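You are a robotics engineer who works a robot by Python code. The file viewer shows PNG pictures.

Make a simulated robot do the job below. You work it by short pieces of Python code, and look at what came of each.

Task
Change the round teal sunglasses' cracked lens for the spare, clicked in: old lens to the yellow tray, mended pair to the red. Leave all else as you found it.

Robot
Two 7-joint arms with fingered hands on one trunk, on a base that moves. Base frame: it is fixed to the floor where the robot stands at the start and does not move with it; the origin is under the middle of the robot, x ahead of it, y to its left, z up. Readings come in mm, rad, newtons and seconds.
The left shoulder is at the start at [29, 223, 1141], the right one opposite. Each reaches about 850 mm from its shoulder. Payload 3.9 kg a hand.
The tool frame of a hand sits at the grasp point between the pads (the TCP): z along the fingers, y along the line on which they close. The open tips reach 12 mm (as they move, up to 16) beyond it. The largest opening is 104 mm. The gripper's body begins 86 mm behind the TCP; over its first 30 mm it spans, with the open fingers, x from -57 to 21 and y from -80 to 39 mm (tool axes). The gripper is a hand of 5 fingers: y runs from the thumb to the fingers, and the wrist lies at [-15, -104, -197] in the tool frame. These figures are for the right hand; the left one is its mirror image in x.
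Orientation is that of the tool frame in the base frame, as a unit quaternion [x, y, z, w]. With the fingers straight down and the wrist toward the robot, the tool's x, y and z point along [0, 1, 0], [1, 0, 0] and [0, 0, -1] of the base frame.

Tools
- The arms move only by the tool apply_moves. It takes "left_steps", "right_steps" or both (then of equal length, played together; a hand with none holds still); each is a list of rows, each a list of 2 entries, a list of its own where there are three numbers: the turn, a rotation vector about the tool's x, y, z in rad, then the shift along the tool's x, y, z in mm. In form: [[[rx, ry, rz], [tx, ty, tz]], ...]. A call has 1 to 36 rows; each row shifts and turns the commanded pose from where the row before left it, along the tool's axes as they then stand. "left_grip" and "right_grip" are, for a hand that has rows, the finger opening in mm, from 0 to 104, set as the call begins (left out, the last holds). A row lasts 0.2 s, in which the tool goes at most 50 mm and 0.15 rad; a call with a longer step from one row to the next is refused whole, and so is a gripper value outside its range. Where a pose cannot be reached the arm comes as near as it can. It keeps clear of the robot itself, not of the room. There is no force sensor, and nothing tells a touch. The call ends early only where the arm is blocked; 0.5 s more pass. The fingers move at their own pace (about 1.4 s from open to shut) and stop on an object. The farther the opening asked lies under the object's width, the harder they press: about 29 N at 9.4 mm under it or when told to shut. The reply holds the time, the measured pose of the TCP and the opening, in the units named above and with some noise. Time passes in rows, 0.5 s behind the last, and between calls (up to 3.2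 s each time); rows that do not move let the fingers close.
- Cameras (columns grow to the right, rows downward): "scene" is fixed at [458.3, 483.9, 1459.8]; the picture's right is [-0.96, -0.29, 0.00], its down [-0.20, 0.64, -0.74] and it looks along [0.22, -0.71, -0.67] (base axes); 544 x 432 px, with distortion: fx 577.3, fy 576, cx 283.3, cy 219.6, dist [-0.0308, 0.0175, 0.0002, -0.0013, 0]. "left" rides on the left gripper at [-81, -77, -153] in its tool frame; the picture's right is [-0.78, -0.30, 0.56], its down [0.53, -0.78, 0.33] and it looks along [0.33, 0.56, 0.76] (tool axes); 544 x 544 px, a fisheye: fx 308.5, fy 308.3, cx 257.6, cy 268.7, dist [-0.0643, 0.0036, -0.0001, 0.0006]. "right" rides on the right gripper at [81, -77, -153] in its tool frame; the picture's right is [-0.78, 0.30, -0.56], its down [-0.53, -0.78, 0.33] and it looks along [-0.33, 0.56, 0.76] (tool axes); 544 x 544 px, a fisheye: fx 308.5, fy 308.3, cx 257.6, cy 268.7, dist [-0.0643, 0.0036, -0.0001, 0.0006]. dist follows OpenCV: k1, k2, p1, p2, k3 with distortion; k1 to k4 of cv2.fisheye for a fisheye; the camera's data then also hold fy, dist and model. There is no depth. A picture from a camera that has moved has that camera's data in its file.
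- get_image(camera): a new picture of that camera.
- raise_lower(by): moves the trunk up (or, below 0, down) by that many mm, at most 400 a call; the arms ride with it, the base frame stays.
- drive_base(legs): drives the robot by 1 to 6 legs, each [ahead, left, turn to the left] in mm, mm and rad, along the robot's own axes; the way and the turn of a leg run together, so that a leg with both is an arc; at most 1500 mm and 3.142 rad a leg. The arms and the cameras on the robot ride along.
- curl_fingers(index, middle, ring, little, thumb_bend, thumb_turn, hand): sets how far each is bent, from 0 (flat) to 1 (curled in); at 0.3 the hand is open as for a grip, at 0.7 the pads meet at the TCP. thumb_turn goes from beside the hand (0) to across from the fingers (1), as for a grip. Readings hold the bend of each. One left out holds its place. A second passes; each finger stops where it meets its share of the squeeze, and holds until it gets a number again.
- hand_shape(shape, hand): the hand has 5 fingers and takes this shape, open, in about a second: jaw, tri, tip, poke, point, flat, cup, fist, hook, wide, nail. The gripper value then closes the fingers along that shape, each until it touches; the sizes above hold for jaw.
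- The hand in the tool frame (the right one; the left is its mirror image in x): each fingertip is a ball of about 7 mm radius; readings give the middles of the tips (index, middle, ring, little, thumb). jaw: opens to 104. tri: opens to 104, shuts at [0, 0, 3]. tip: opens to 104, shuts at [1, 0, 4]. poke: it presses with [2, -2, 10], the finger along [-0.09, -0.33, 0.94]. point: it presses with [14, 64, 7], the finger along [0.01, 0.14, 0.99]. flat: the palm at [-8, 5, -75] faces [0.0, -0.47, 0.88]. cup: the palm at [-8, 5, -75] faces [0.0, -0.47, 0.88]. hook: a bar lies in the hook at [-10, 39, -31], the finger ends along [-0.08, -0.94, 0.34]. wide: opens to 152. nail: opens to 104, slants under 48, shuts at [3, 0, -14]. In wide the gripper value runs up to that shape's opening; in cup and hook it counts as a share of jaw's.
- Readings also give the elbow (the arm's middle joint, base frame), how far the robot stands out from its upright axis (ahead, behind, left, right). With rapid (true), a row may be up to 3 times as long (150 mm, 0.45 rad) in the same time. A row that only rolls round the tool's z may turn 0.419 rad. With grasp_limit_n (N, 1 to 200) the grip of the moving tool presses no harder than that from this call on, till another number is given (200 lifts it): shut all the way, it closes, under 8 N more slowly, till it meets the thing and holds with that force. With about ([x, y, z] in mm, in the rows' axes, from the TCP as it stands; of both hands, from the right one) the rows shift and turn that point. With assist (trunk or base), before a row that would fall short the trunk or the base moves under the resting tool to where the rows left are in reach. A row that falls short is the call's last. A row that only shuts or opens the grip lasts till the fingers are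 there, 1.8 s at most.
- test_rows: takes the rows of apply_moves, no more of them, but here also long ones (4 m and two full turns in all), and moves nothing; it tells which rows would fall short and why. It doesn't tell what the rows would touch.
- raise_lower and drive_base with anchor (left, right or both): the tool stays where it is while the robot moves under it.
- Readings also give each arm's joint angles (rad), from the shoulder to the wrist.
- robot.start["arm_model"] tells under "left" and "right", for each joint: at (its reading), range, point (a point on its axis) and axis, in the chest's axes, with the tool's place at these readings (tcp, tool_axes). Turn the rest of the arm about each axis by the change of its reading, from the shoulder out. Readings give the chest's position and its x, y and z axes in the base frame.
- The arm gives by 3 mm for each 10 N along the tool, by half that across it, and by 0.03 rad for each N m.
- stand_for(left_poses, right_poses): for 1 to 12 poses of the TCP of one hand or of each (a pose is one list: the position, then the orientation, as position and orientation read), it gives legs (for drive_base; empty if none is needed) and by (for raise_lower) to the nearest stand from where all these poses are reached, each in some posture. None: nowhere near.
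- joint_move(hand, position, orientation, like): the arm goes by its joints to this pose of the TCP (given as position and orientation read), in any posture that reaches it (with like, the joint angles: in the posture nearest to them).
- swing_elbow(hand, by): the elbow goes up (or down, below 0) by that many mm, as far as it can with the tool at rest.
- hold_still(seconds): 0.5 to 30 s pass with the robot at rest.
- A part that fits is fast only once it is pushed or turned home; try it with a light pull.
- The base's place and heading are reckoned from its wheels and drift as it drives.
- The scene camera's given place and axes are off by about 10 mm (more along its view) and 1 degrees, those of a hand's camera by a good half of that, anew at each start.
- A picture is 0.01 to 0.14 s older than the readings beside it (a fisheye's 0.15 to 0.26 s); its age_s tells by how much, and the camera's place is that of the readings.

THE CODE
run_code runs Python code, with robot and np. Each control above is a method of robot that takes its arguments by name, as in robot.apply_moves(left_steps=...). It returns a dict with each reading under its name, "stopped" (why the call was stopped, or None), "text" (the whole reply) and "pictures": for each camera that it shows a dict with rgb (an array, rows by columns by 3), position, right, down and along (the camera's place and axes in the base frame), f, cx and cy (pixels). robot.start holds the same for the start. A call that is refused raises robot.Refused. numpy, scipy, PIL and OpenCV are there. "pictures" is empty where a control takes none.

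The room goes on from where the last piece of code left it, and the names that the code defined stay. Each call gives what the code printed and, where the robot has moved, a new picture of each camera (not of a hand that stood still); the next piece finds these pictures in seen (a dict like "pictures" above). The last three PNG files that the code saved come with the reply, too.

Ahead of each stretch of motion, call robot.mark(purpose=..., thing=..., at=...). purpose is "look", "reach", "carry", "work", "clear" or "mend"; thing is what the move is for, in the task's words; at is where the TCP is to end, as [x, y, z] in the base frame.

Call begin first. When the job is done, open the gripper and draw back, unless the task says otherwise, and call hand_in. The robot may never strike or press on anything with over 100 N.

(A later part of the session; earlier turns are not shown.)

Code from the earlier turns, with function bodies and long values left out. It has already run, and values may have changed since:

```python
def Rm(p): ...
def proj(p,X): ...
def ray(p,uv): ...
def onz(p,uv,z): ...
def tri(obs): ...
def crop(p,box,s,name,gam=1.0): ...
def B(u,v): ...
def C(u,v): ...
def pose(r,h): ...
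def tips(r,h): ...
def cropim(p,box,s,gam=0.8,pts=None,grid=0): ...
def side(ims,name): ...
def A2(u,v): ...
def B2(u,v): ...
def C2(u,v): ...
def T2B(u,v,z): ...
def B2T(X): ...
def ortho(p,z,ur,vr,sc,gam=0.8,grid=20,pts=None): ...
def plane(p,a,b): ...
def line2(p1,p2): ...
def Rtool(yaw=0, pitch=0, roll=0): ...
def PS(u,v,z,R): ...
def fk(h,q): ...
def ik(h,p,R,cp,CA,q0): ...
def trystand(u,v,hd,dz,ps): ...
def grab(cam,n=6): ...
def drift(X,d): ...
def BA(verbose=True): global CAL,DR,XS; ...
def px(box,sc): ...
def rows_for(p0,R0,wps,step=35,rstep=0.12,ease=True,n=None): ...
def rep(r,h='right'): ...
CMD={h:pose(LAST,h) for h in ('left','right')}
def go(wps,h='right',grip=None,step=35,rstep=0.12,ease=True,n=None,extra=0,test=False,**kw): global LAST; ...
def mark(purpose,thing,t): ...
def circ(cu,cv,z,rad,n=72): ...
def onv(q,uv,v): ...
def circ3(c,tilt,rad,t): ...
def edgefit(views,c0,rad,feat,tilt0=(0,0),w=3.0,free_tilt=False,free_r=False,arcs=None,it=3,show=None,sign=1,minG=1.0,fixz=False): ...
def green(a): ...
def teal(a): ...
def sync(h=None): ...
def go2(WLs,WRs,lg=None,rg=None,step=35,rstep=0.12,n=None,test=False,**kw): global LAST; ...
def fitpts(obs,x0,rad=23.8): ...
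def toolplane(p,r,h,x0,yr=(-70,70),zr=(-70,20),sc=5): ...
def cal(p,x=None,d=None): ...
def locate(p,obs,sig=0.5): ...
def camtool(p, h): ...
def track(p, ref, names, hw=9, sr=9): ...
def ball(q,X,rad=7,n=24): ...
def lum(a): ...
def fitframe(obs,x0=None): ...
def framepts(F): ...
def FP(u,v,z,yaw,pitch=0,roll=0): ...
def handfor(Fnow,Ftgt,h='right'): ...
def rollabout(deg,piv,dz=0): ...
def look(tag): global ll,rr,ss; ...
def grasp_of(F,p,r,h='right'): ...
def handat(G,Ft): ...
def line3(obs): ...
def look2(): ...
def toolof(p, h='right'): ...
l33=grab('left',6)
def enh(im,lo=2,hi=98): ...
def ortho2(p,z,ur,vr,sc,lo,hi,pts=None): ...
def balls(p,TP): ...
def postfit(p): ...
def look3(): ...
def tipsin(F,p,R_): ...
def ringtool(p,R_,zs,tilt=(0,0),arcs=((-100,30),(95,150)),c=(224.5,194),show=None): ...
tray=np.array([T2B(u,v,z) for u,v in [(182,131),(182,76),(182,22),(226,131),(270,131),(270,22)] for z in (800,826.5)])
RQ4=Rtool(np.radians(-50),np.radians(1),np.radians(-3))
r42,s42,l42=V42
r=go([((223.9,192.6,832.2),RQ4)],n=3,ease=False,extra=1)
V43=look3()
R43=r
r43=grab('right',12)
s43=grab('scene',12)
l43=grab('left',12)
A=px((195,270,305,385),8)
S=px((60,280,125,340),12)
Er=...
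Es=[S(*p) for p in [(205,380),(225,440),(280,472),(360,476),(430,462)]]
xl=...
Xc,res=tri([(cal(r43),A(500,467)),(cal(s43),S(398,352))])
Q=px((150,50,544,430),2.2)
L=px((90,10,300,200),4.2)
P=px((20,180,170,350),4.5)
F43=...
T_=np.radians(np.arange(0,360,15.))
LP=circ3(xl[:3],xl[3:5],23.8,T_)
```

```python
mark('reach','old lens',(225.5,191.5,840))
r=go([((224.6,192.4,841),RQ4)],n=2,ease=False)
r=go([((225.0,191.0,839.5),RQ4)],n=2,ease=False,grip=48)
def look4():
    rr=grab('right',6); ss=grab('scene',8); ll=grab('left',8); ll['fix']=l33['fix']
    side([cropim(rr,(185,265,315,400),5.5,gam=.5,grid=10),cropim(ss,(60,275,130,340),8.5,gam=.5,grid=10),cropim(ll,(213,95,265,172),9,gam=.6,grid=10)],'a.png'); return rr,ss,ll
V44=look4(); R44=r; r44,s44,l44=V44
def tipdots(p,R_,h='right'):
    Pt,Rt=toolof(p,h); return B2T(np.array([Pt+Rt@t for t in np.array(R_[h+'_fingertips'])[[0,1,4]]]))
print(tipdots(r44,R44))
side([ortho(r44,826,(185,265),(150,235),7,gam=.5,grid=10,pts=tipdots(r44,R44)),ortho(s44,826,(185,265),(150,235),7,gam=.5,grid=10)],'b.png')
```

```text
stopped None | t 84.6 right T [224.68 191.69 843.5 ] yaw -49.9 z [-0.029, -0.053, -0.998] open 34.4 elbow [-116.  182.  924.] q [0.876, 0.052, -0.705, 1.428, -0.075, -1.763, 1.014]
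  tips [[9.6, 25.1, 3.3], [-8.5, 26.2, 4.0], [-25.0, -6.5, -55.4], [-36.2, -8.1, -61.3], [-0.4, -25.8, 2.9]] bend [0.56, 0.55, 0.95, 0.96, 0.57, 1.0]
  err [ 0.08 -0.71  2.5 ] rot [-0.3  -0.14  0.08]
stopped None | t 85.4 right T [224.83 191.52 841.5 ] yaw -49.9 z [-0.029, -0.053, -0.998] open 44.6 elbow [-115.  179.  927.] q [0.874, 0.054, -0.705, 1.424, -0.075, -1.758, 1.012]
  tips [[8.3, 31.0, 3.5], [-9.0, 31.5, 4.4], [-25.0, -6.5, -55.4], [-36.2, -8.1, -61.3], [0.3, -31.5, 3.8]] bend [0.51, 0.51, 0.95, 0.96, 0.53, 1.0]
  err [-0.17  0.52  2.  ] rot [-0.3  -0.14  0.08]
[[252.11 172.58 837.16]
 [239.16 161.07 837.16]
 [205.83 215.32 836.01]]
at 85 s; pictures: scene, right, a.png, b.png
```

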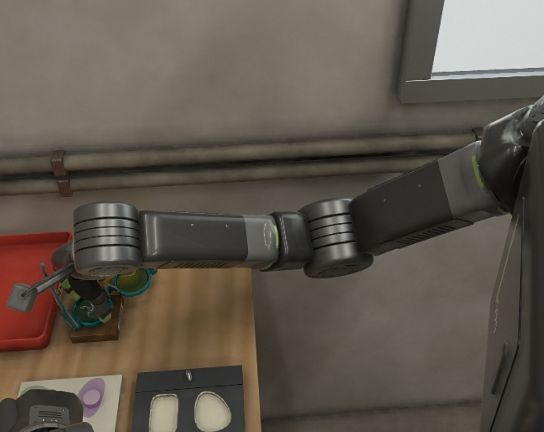

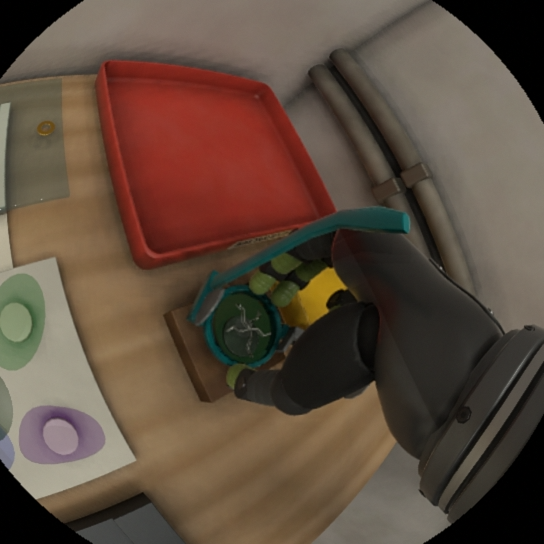

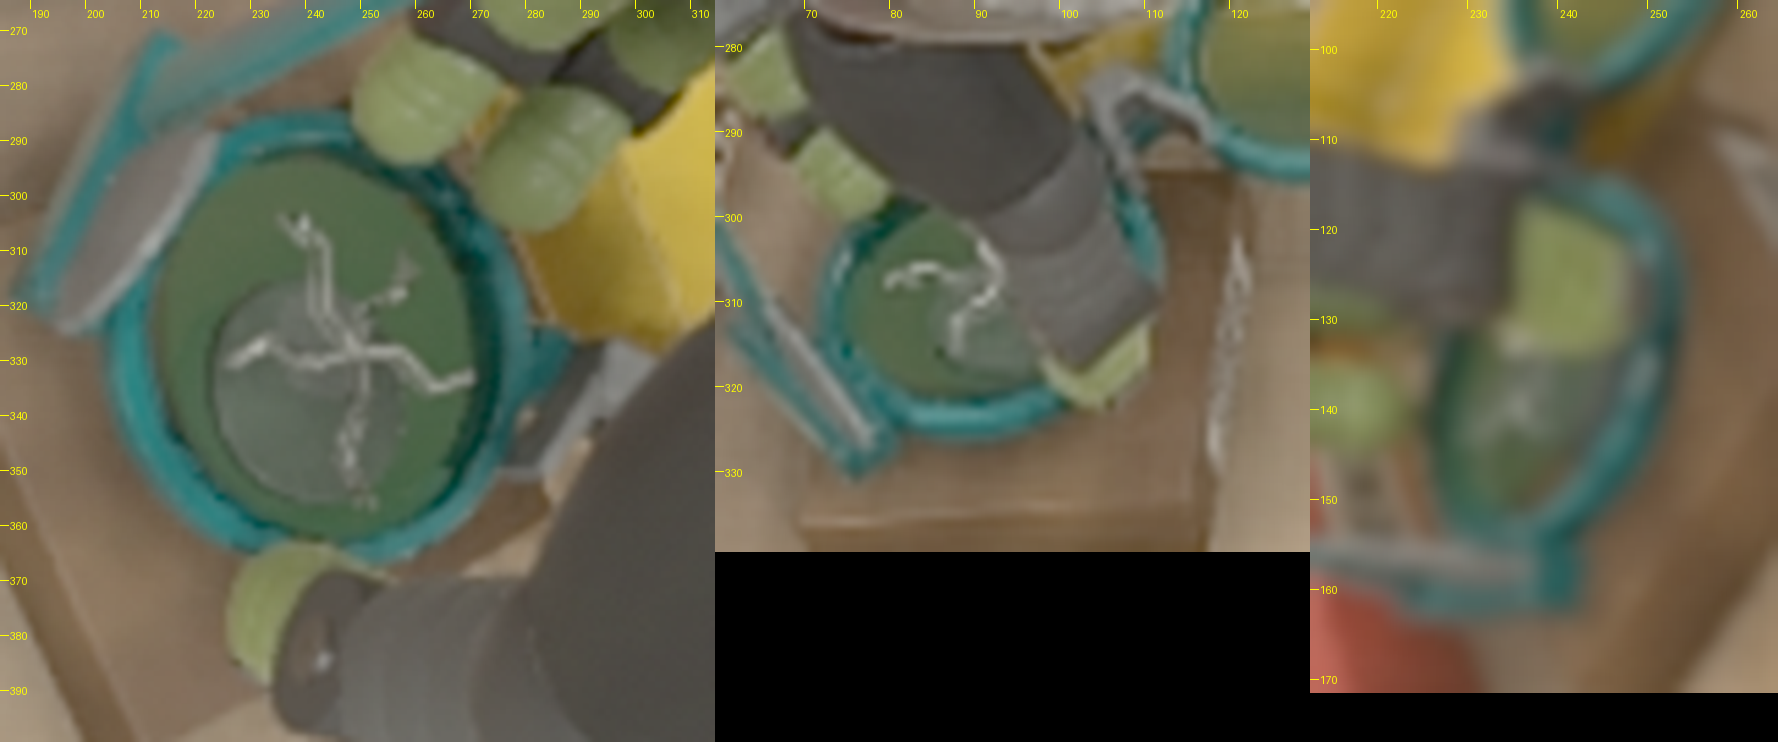

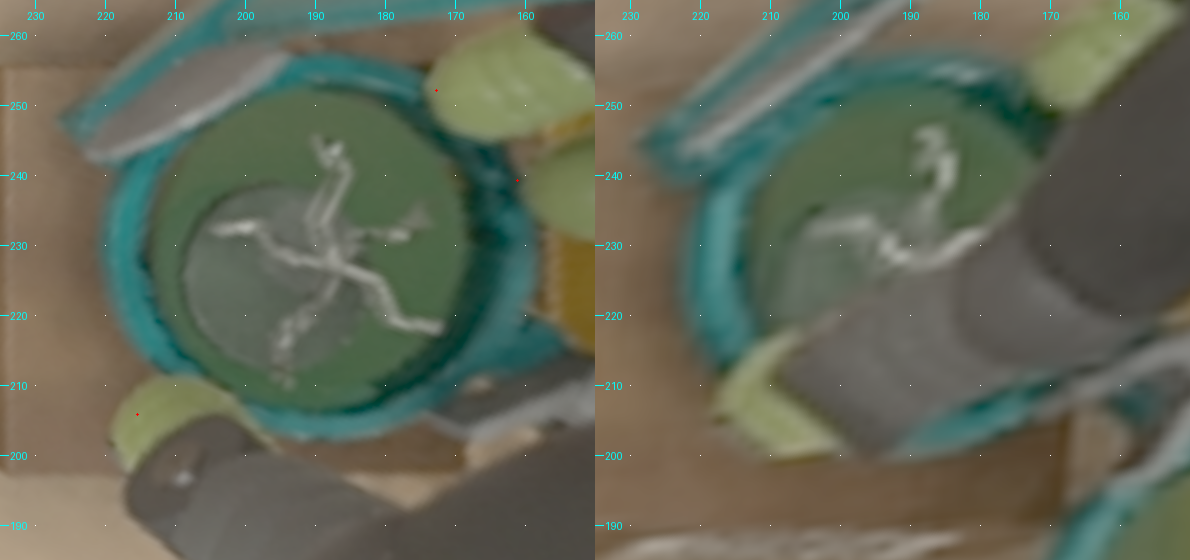

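```python
side([cropim(r44,(150,50,544,430),2.2,gam=.5,grid=20),cropim(l44,(90,10,300,200),4.2,gam=.6,grid=10)],'b.png')
side([cropim(s44,(20,180,170,350),4.5,gam=.5,grid=10)]+[cropim(p,(215,100,265,170),7,gam=.6,grid=10) for p in [l42,l43,l44]],'c.png')
```

```text
at 85 s; pictures: b.png, c.png
```

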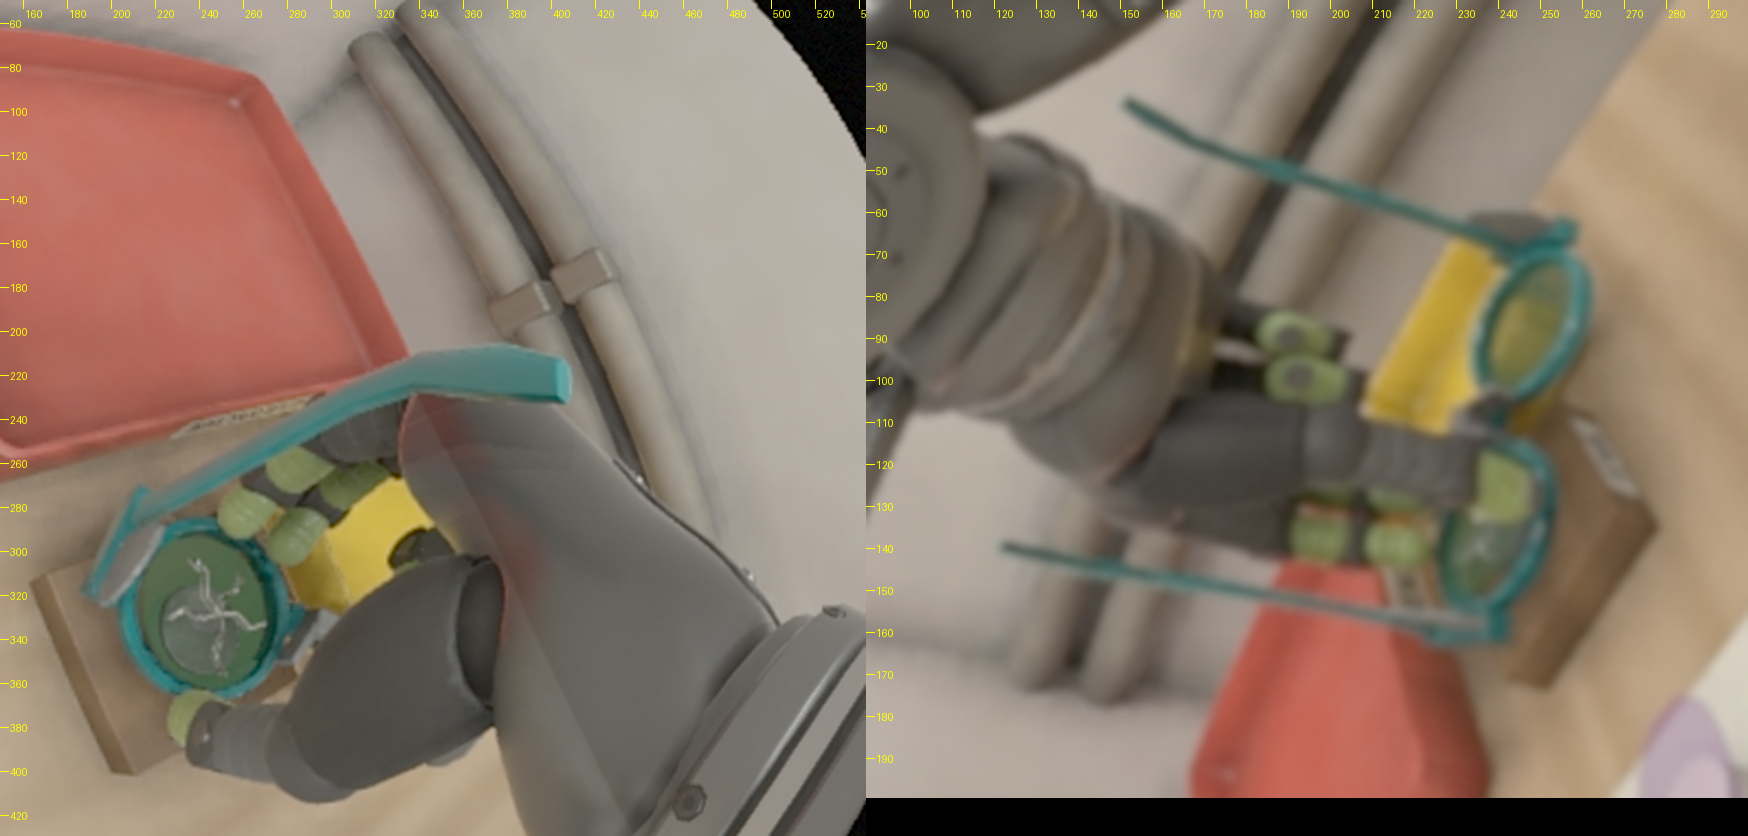

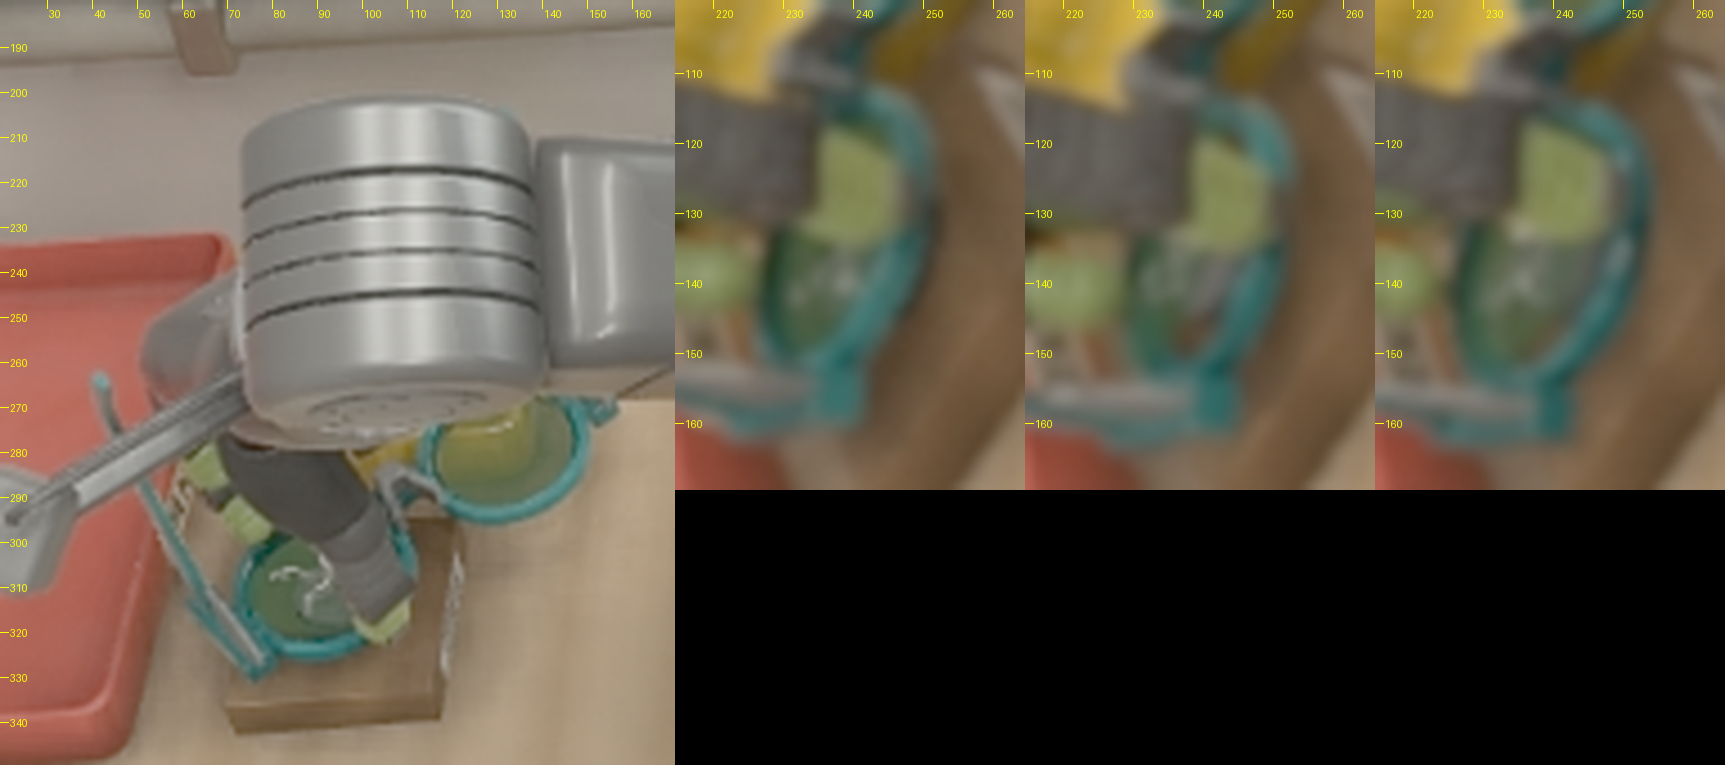

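```python
Q=px((150,50,544,430),2.2); L=px((90,10,300,200),4.2); P=px((20,180,170,350),4.5); S=px((60,275,130,340),8.5); A=px((185,265,315,400),5.5)
F44=fitframe([(r44,'tipL',Q(564,381)),(s44,'tipL',P(101,379)),(l44,'tipL',L(1002-866,547)),(l44,'tipR',L(1126-866,102)),(l44,'nose',L(1464-866,410)),(s44,'nose',S(1118-715,78)),(s44,'lensR',P(503,462))],np.r_[228,190,820,0,0,-.7])
tipsin(F44,r44,R44)
Xc,res=tri([(cal(r44),A(357,352)),(cal(l44),np.array([235.0,139.0]))]); print('crack',B2T(Xc),res)
postfit(r44)
LP=circ(229,190.4,826,23.8,24)
side([cropim(r44,(185,265,310,390),5.5,gam=.5,pts=proj(cal(r44),np.r_[framepts(F44),LP])),cropim(s44,(60,260,160,340),6,gam=.5,pts=proj(cal(s44),np.r_[framepts(F44),LP])),cropim(l44,(215,60,270,170),7,gam=.6,pts=proj(cal(l44),np.r_[framepts(F44),LP]))],'a.png')
ortho(s44,826.5,(140,230),(90,180),8,gam=.6,grid=10).save('b.png')
```

```text
frame at [228.   190.99 821.59] yaw,pitch(fwd),roll(left up) [-48.06  -7.37  -5.32] res [ 0.1 -0.4  2.7  5.   1.4 -0.7 -0.6 -1.4 -0.   1.2 -1.   2.2  1.2 -1.3]
tool [225.93 191.18 840.46]
index [252.11 172.58 837.16] in frame [31.56  4.53 12.09] r 31.9
middle [239.16 161.07 837.16] in frame [ 31.47 -12.73  10.49] r 33.9
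thumb [205.83 215.32 836.01] in frame [-30.8   -1.95  18.42] r 30.9
crack [231.01 196.39 833.2 ] [array([-6.3, -2.3]), array([-0.7, -3.1])]
circle [225.17 193.   823.8 ] tilt [-0. -0.] r 14.0 n [35] med 0.29
at 85 s; pictures: a.png, b.png
```

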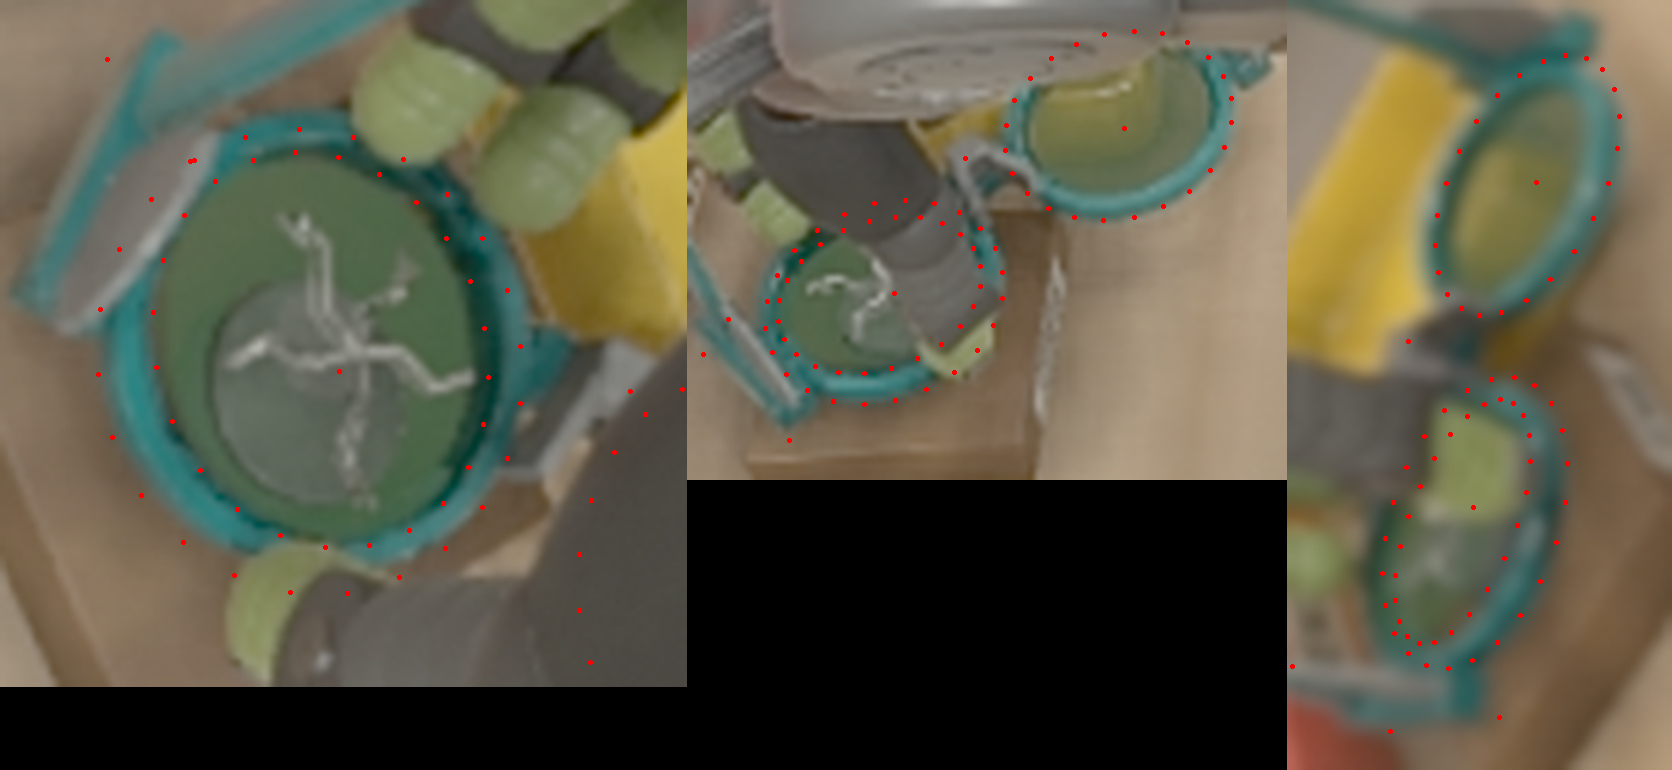

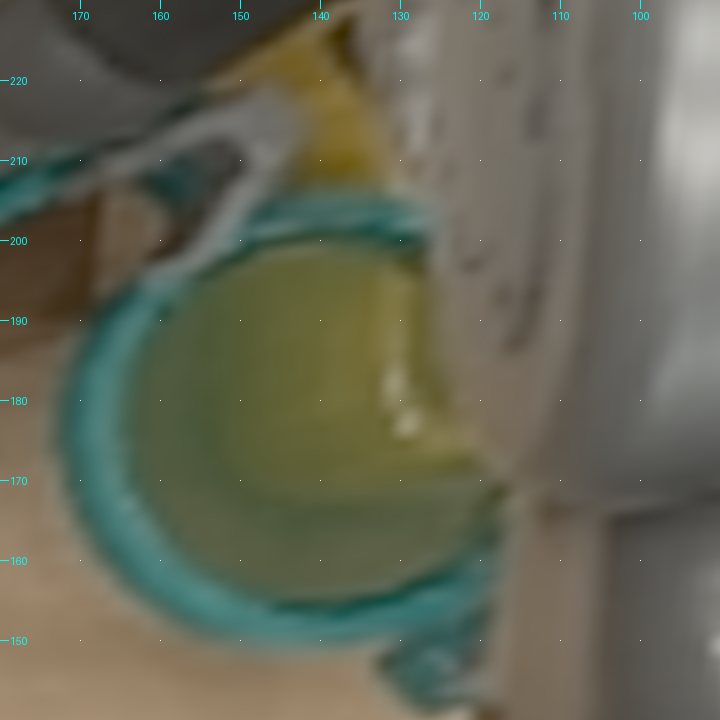

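```python
RQ5=Rtool(np.radians(-49),np.radians(0),np.radians(-5)); RQ6=Rtool(np.radians(-70),np.radians(0),np.radians(-3))
mark('work','round teal sunglasses',(228.5,190.6,833))
r=go([((227.8,190.4,838),RQ5),((227.8,190.4,831.3),RQ5)],n=3,ease=False)
r=go([((227.8,190.4,831.0),RQ6)],n=5)
V45=look4(); R45=r; r45,s45,l45=V45
side([cropim(r45,(150,50,544,430),2.2,gam=.5,grid=20),cropim(l45,(90,10,300,200),4.2,gam=.6,grid=10)],'b.png')
side([ortho(r45,826,(185,265),(150,235),7,gam=.5,grid=10,pts=tipdots(r45,R45)),cropim(s45,(20,180,180,350),4.5,gam=.5,grid=10)],'c.png')
```

```text
stopped None | t 86.3 right T [227.9  188.79 835.1 ] yaw -48.9 z [-0.061, -0.06, -0.996] open 45.5 elbow [-111.  182.  928.] q [0.888, 0.045, -0.71, 1.375, -0.066, -1.742, 0.988]
  tips [[8.3, 31.0, 3.5], [-8.9, 32.0, 3.9], [-25.0, -6.5, -55.4], [-36.2, -8.1, -61.3], [0.3, -31.5, 3.8]] bend [0.51, 0.51, 0.95, 0.96, 0.52, 1.0]
  err [ 0.1  -1.61  3.8 ] rot [-0.05 -0.3   0.14]
stopped None | t 87.7 right T [227.37 190.86 834.2 ] yaw -69.8 z [-0.047, -0.027, -0.999] open 47.7 elbow [-92. 197. 948.] q [0.953, -0.026, -0.74, 1.225, -0.119, -1.878, 1.321]
  tips [[8.3, 31.0, 3.5], [-8.4, 30.7, 3.4], [-25.0, -6.5, -55.4], [-36.2, -8.1, -61.3], [0.0, -32.7, 2.2]] bend [0.51, 0.51, 0.95, 0.96, 0.52, 1.0]
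  err [-0.43  0.46  3.2 ] rot [-0.4  -0.32  0.25]
at 88 s; pictures: scene, right, a.png, b.png, c.png
```

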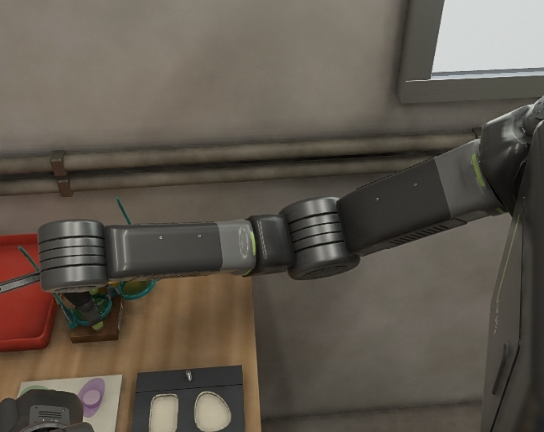

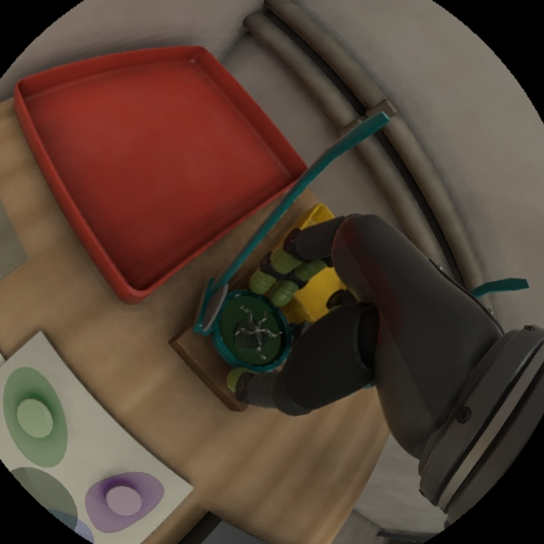

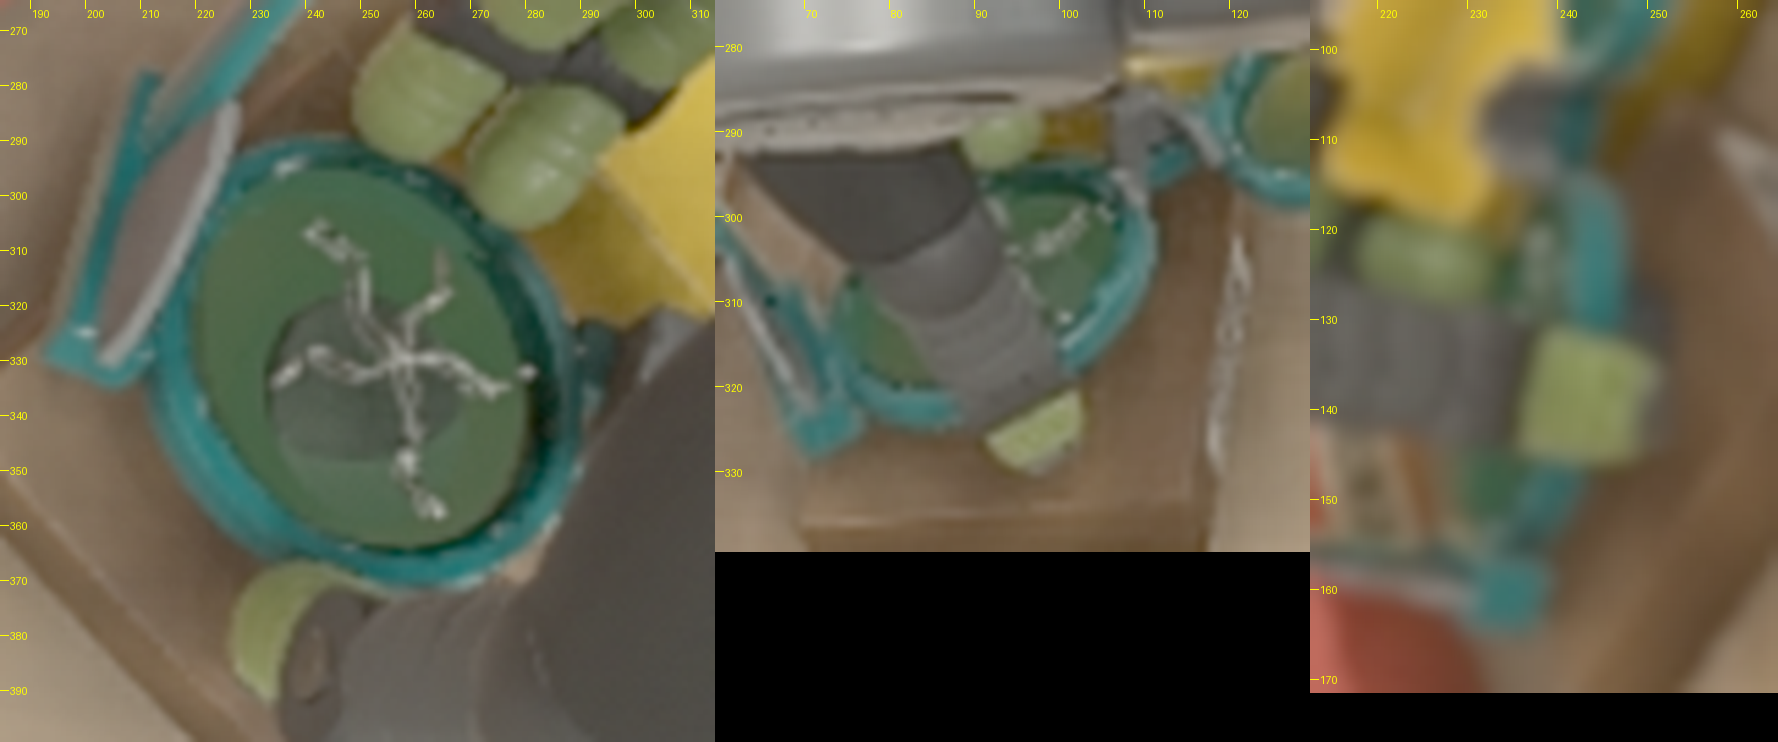

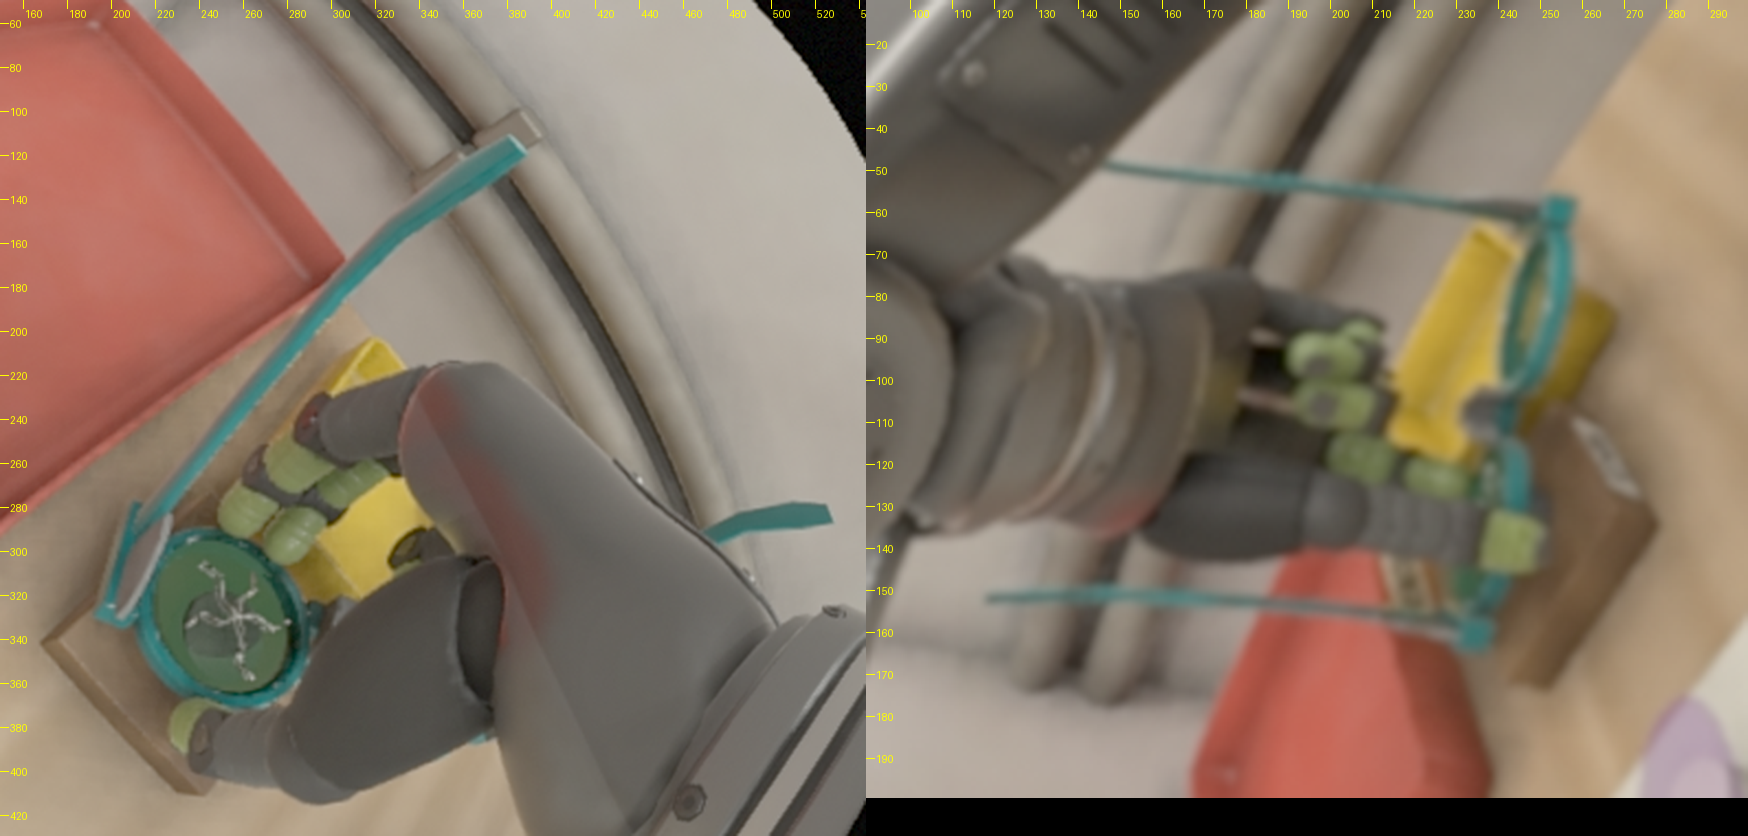

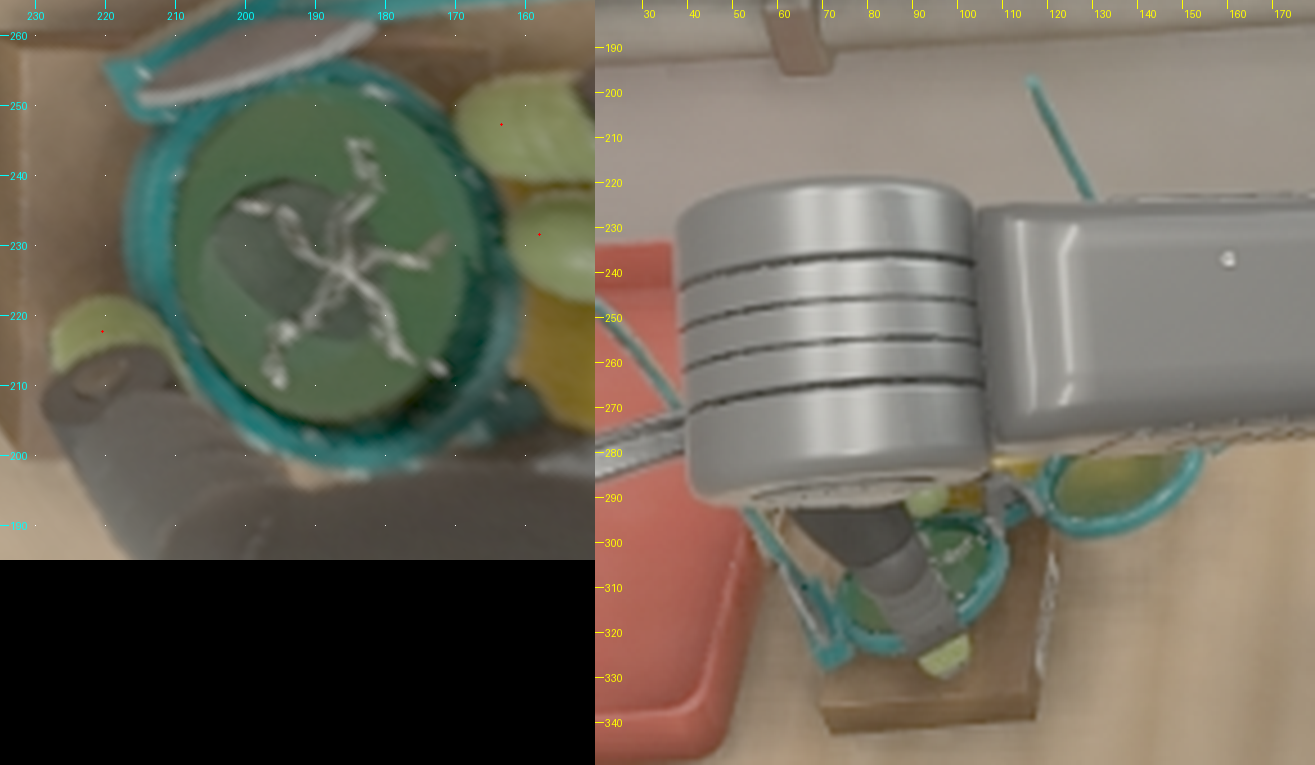

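```python
Q=px((150,50,544,430),2.2); L=px((90,10,300,200),4.2); P=px((20,180,180,350),4.5); A=px((185,265,315,400),5.5)
F45=fitframe([(r45,'tipL',Q(519,144)),(r45,'tipR',Q(830,514)),(s45,'tipR',P(1032-595,80)),(s45,'tipL',np.array([22.3,248])),(l45,'tipL',L(988-866,598)),(s45,'nose',P(1000-595,482)),(l45,'nose',L(1466-866,412))],np.r_[228,190,820,0,0,-.9])
tipsin(F45,r45,R45)
fp=B2T(framepts(F45)); print('lowest',fp[fp[:,2].argmin()],fp[-3:], 'intact centre',B2T(F45[0]+F45[1]@[0,-69.4,0]))
print('post in frame',F45[1].T@(T2B(224.4,193.1,823.8)-F45[0]))
LP=circ(229,190.4,826,23.8,24)
side([cropim(r45,(185,265,310,390),5.5,gam=.5,pts=proj(cal(r45),np.r_[framepts(F45)])),cropim(s45,(60,260,160,340),6,gam=.5,pts=proj(cal(s45),np.r_[framepts(F45)])),cropim(l45,(205,50,275,170),6.5,gam=.6,pts=proj(cal(l45),np.r_[framepts(F45),tray]))],'a.png')
side([ortho(l45,826.5,(140,290),(0,170),4.5,gam=.6,grid=10),ortho(r45,826.5,(140,290),(0,170),4.5,gam=.6,grid=10)],'b.png')
```

```text
frame at [228.79 191.27 823.11] yaw,pitch(fwd),roll(left up) [-64.68  10.42  -9.52] res [ 0.2  0.3  0.3 -0.1 -1.3  0.6 -3.4 -0.3  1.1 -1.7 -1.8  0.1  0.6 -0.3]
tool [228.99 189.78 834.25]
index [247.28 163.42 830.66] in frame [31.17  2.52 14.02] r 31.3
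middle [231.51 157.98 831.61] in frame [ 29.21 -13.93  11.87] r 32.4
thumb [217.65 220.42 831.7 ] in frame [-32.16   1.9    3.18] r 32.2
lowest [270.92 190.21 813.82] [[255.68 219.5  819.69]
 [270.92 190.21 813.82]
 [265.77 200.96 849.22]] intact centre [167.81 160.12 834.4 ]
post in frame [-3.6  -3.15 -0.48]
at 88 s; pictures: a.png, b.png
```

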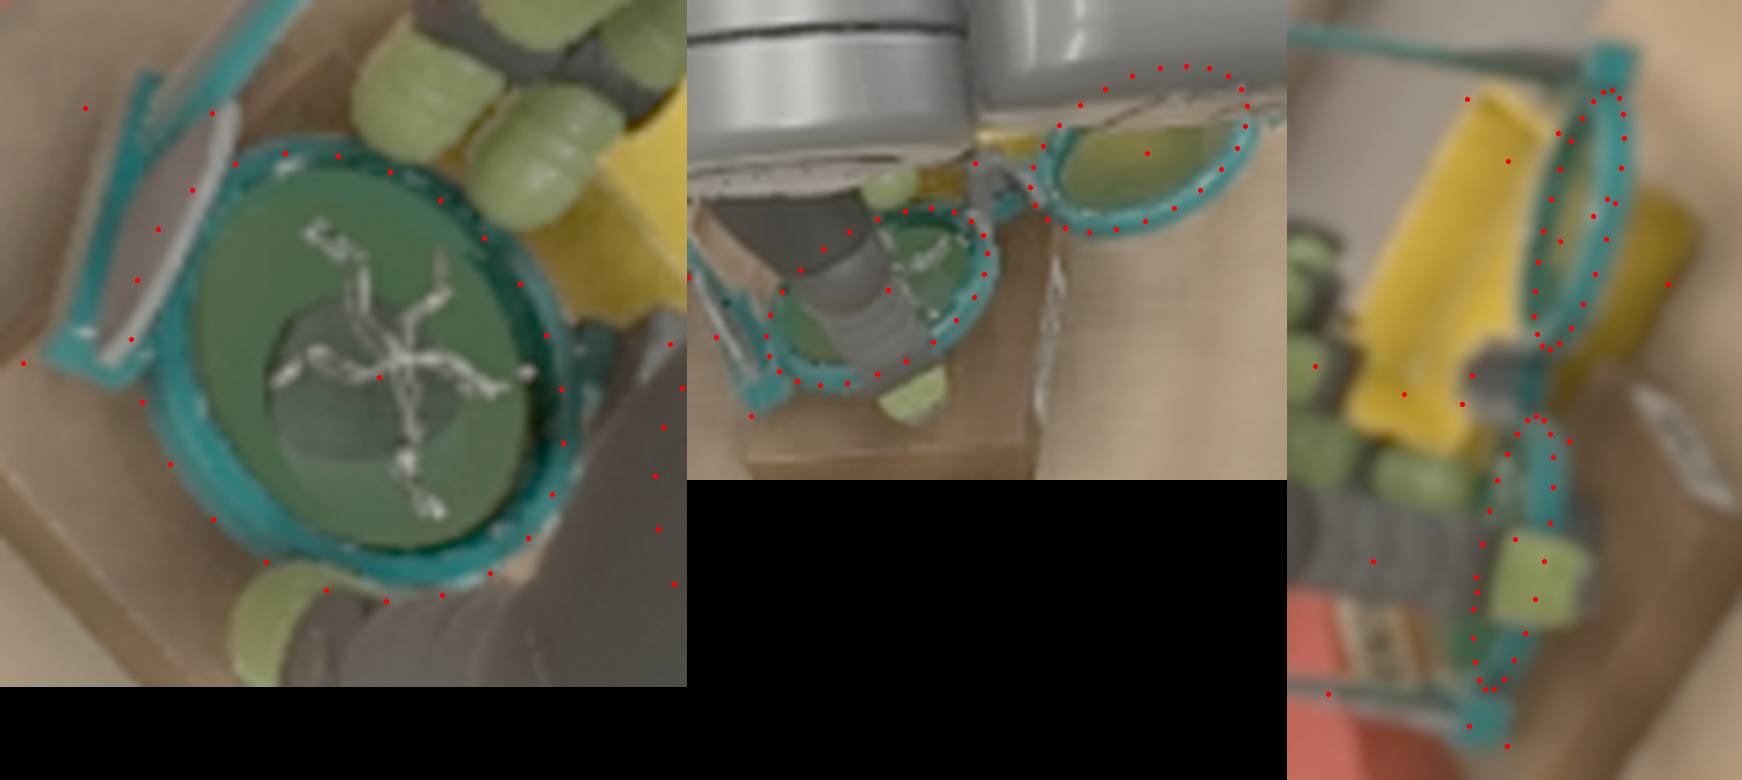

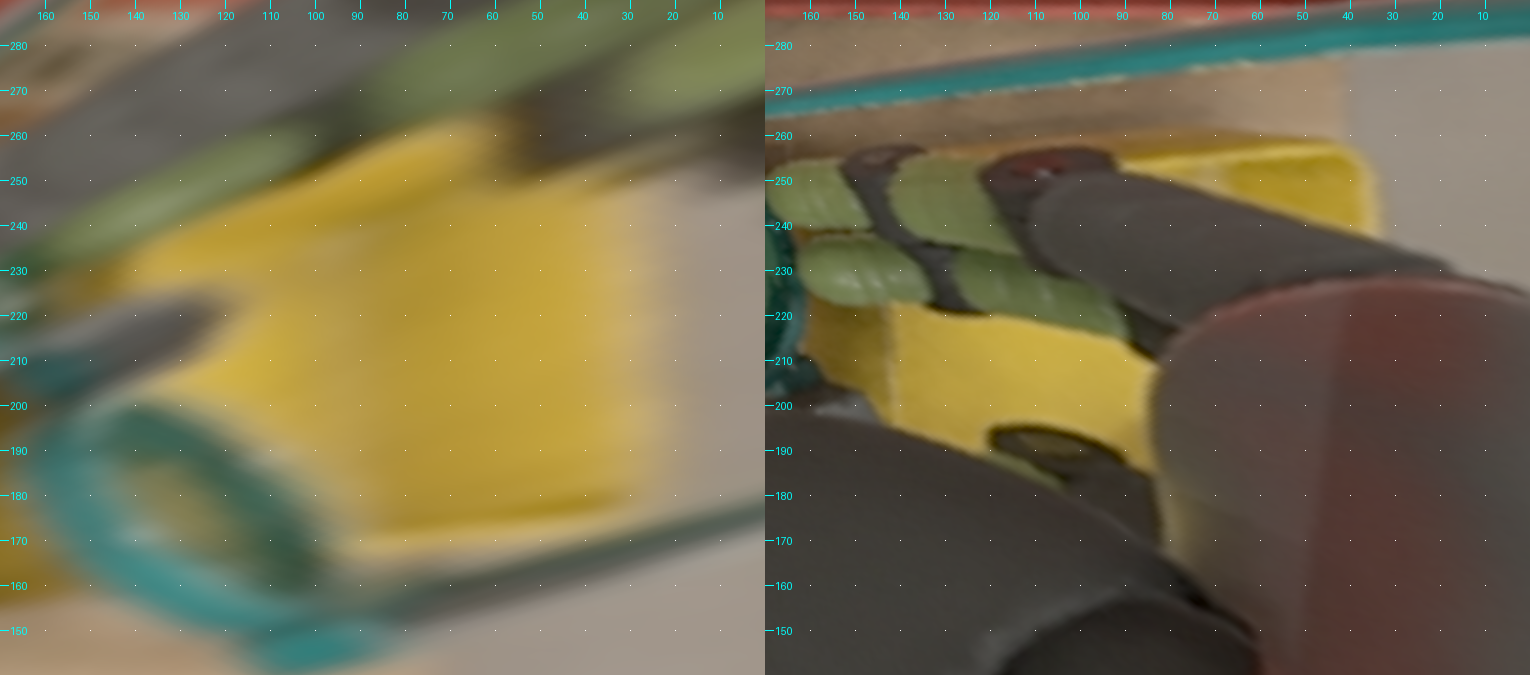

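```python
a=np.radians(-65); fx=np.array([np.cos(a),np.sin(a),0]); fy=np.array([-fx[1],fx[0],0])
c=B2T(CMD['right'][0]); RQ7=Rtool(np.radians(-68),np.radians(2),np.radians(-7))
w=np.array([228.8,191.3,852])-34*fy+2*fx
mark('mend','round teal sunglasses',w)
r=go([(c+[0,0,5],RQ6),(c+[0,0,19],RQ6),(w,RQ7)],grip=56,n=7)
V46=look4(); R46=r; r46,s46,l46=V46
side([cropim(r46,(130,50,544,430),2.2,gam=.5,grid=20),cropim(l46,(90,10,300,200),4.2,gam=.6,grid=10)],'b.png')
side([ortho(r46,826,(150,265),(120,235),6,gam=.5,grid=10,pts=tipdots(r46,R46)),cropim(s46,(10,180,180,350),4.5,gam=.5,grid=10)],'c.png')
```

```text
stopped None | t 89.6 right T [197.65 175.32 854.4 ] yaw -68.0 z [-0.097, -0.081, -0.992] open 55.4 elbow [-104.  180.  942.] q [0.939, 0.038, -0.756, 1.372, -0.126, -1.993, 1.234]
  tips [[9.1, 34.5, 5.0], [-8.5, 35.5, 4.0], [-25.0, -6.5, -55.4], [-36.2, -8.1, -61.3], [1.4, -35.8, 3.2]] bend [0.49, 0.48, 0.95, 0.96, 0.48, 0.99]
  err [-1.18  0.2   2.4 ] rot [-0.08 -0.24  0.05]
at 90 s; pictures: scene, right, a.png, b.png, c.png
```

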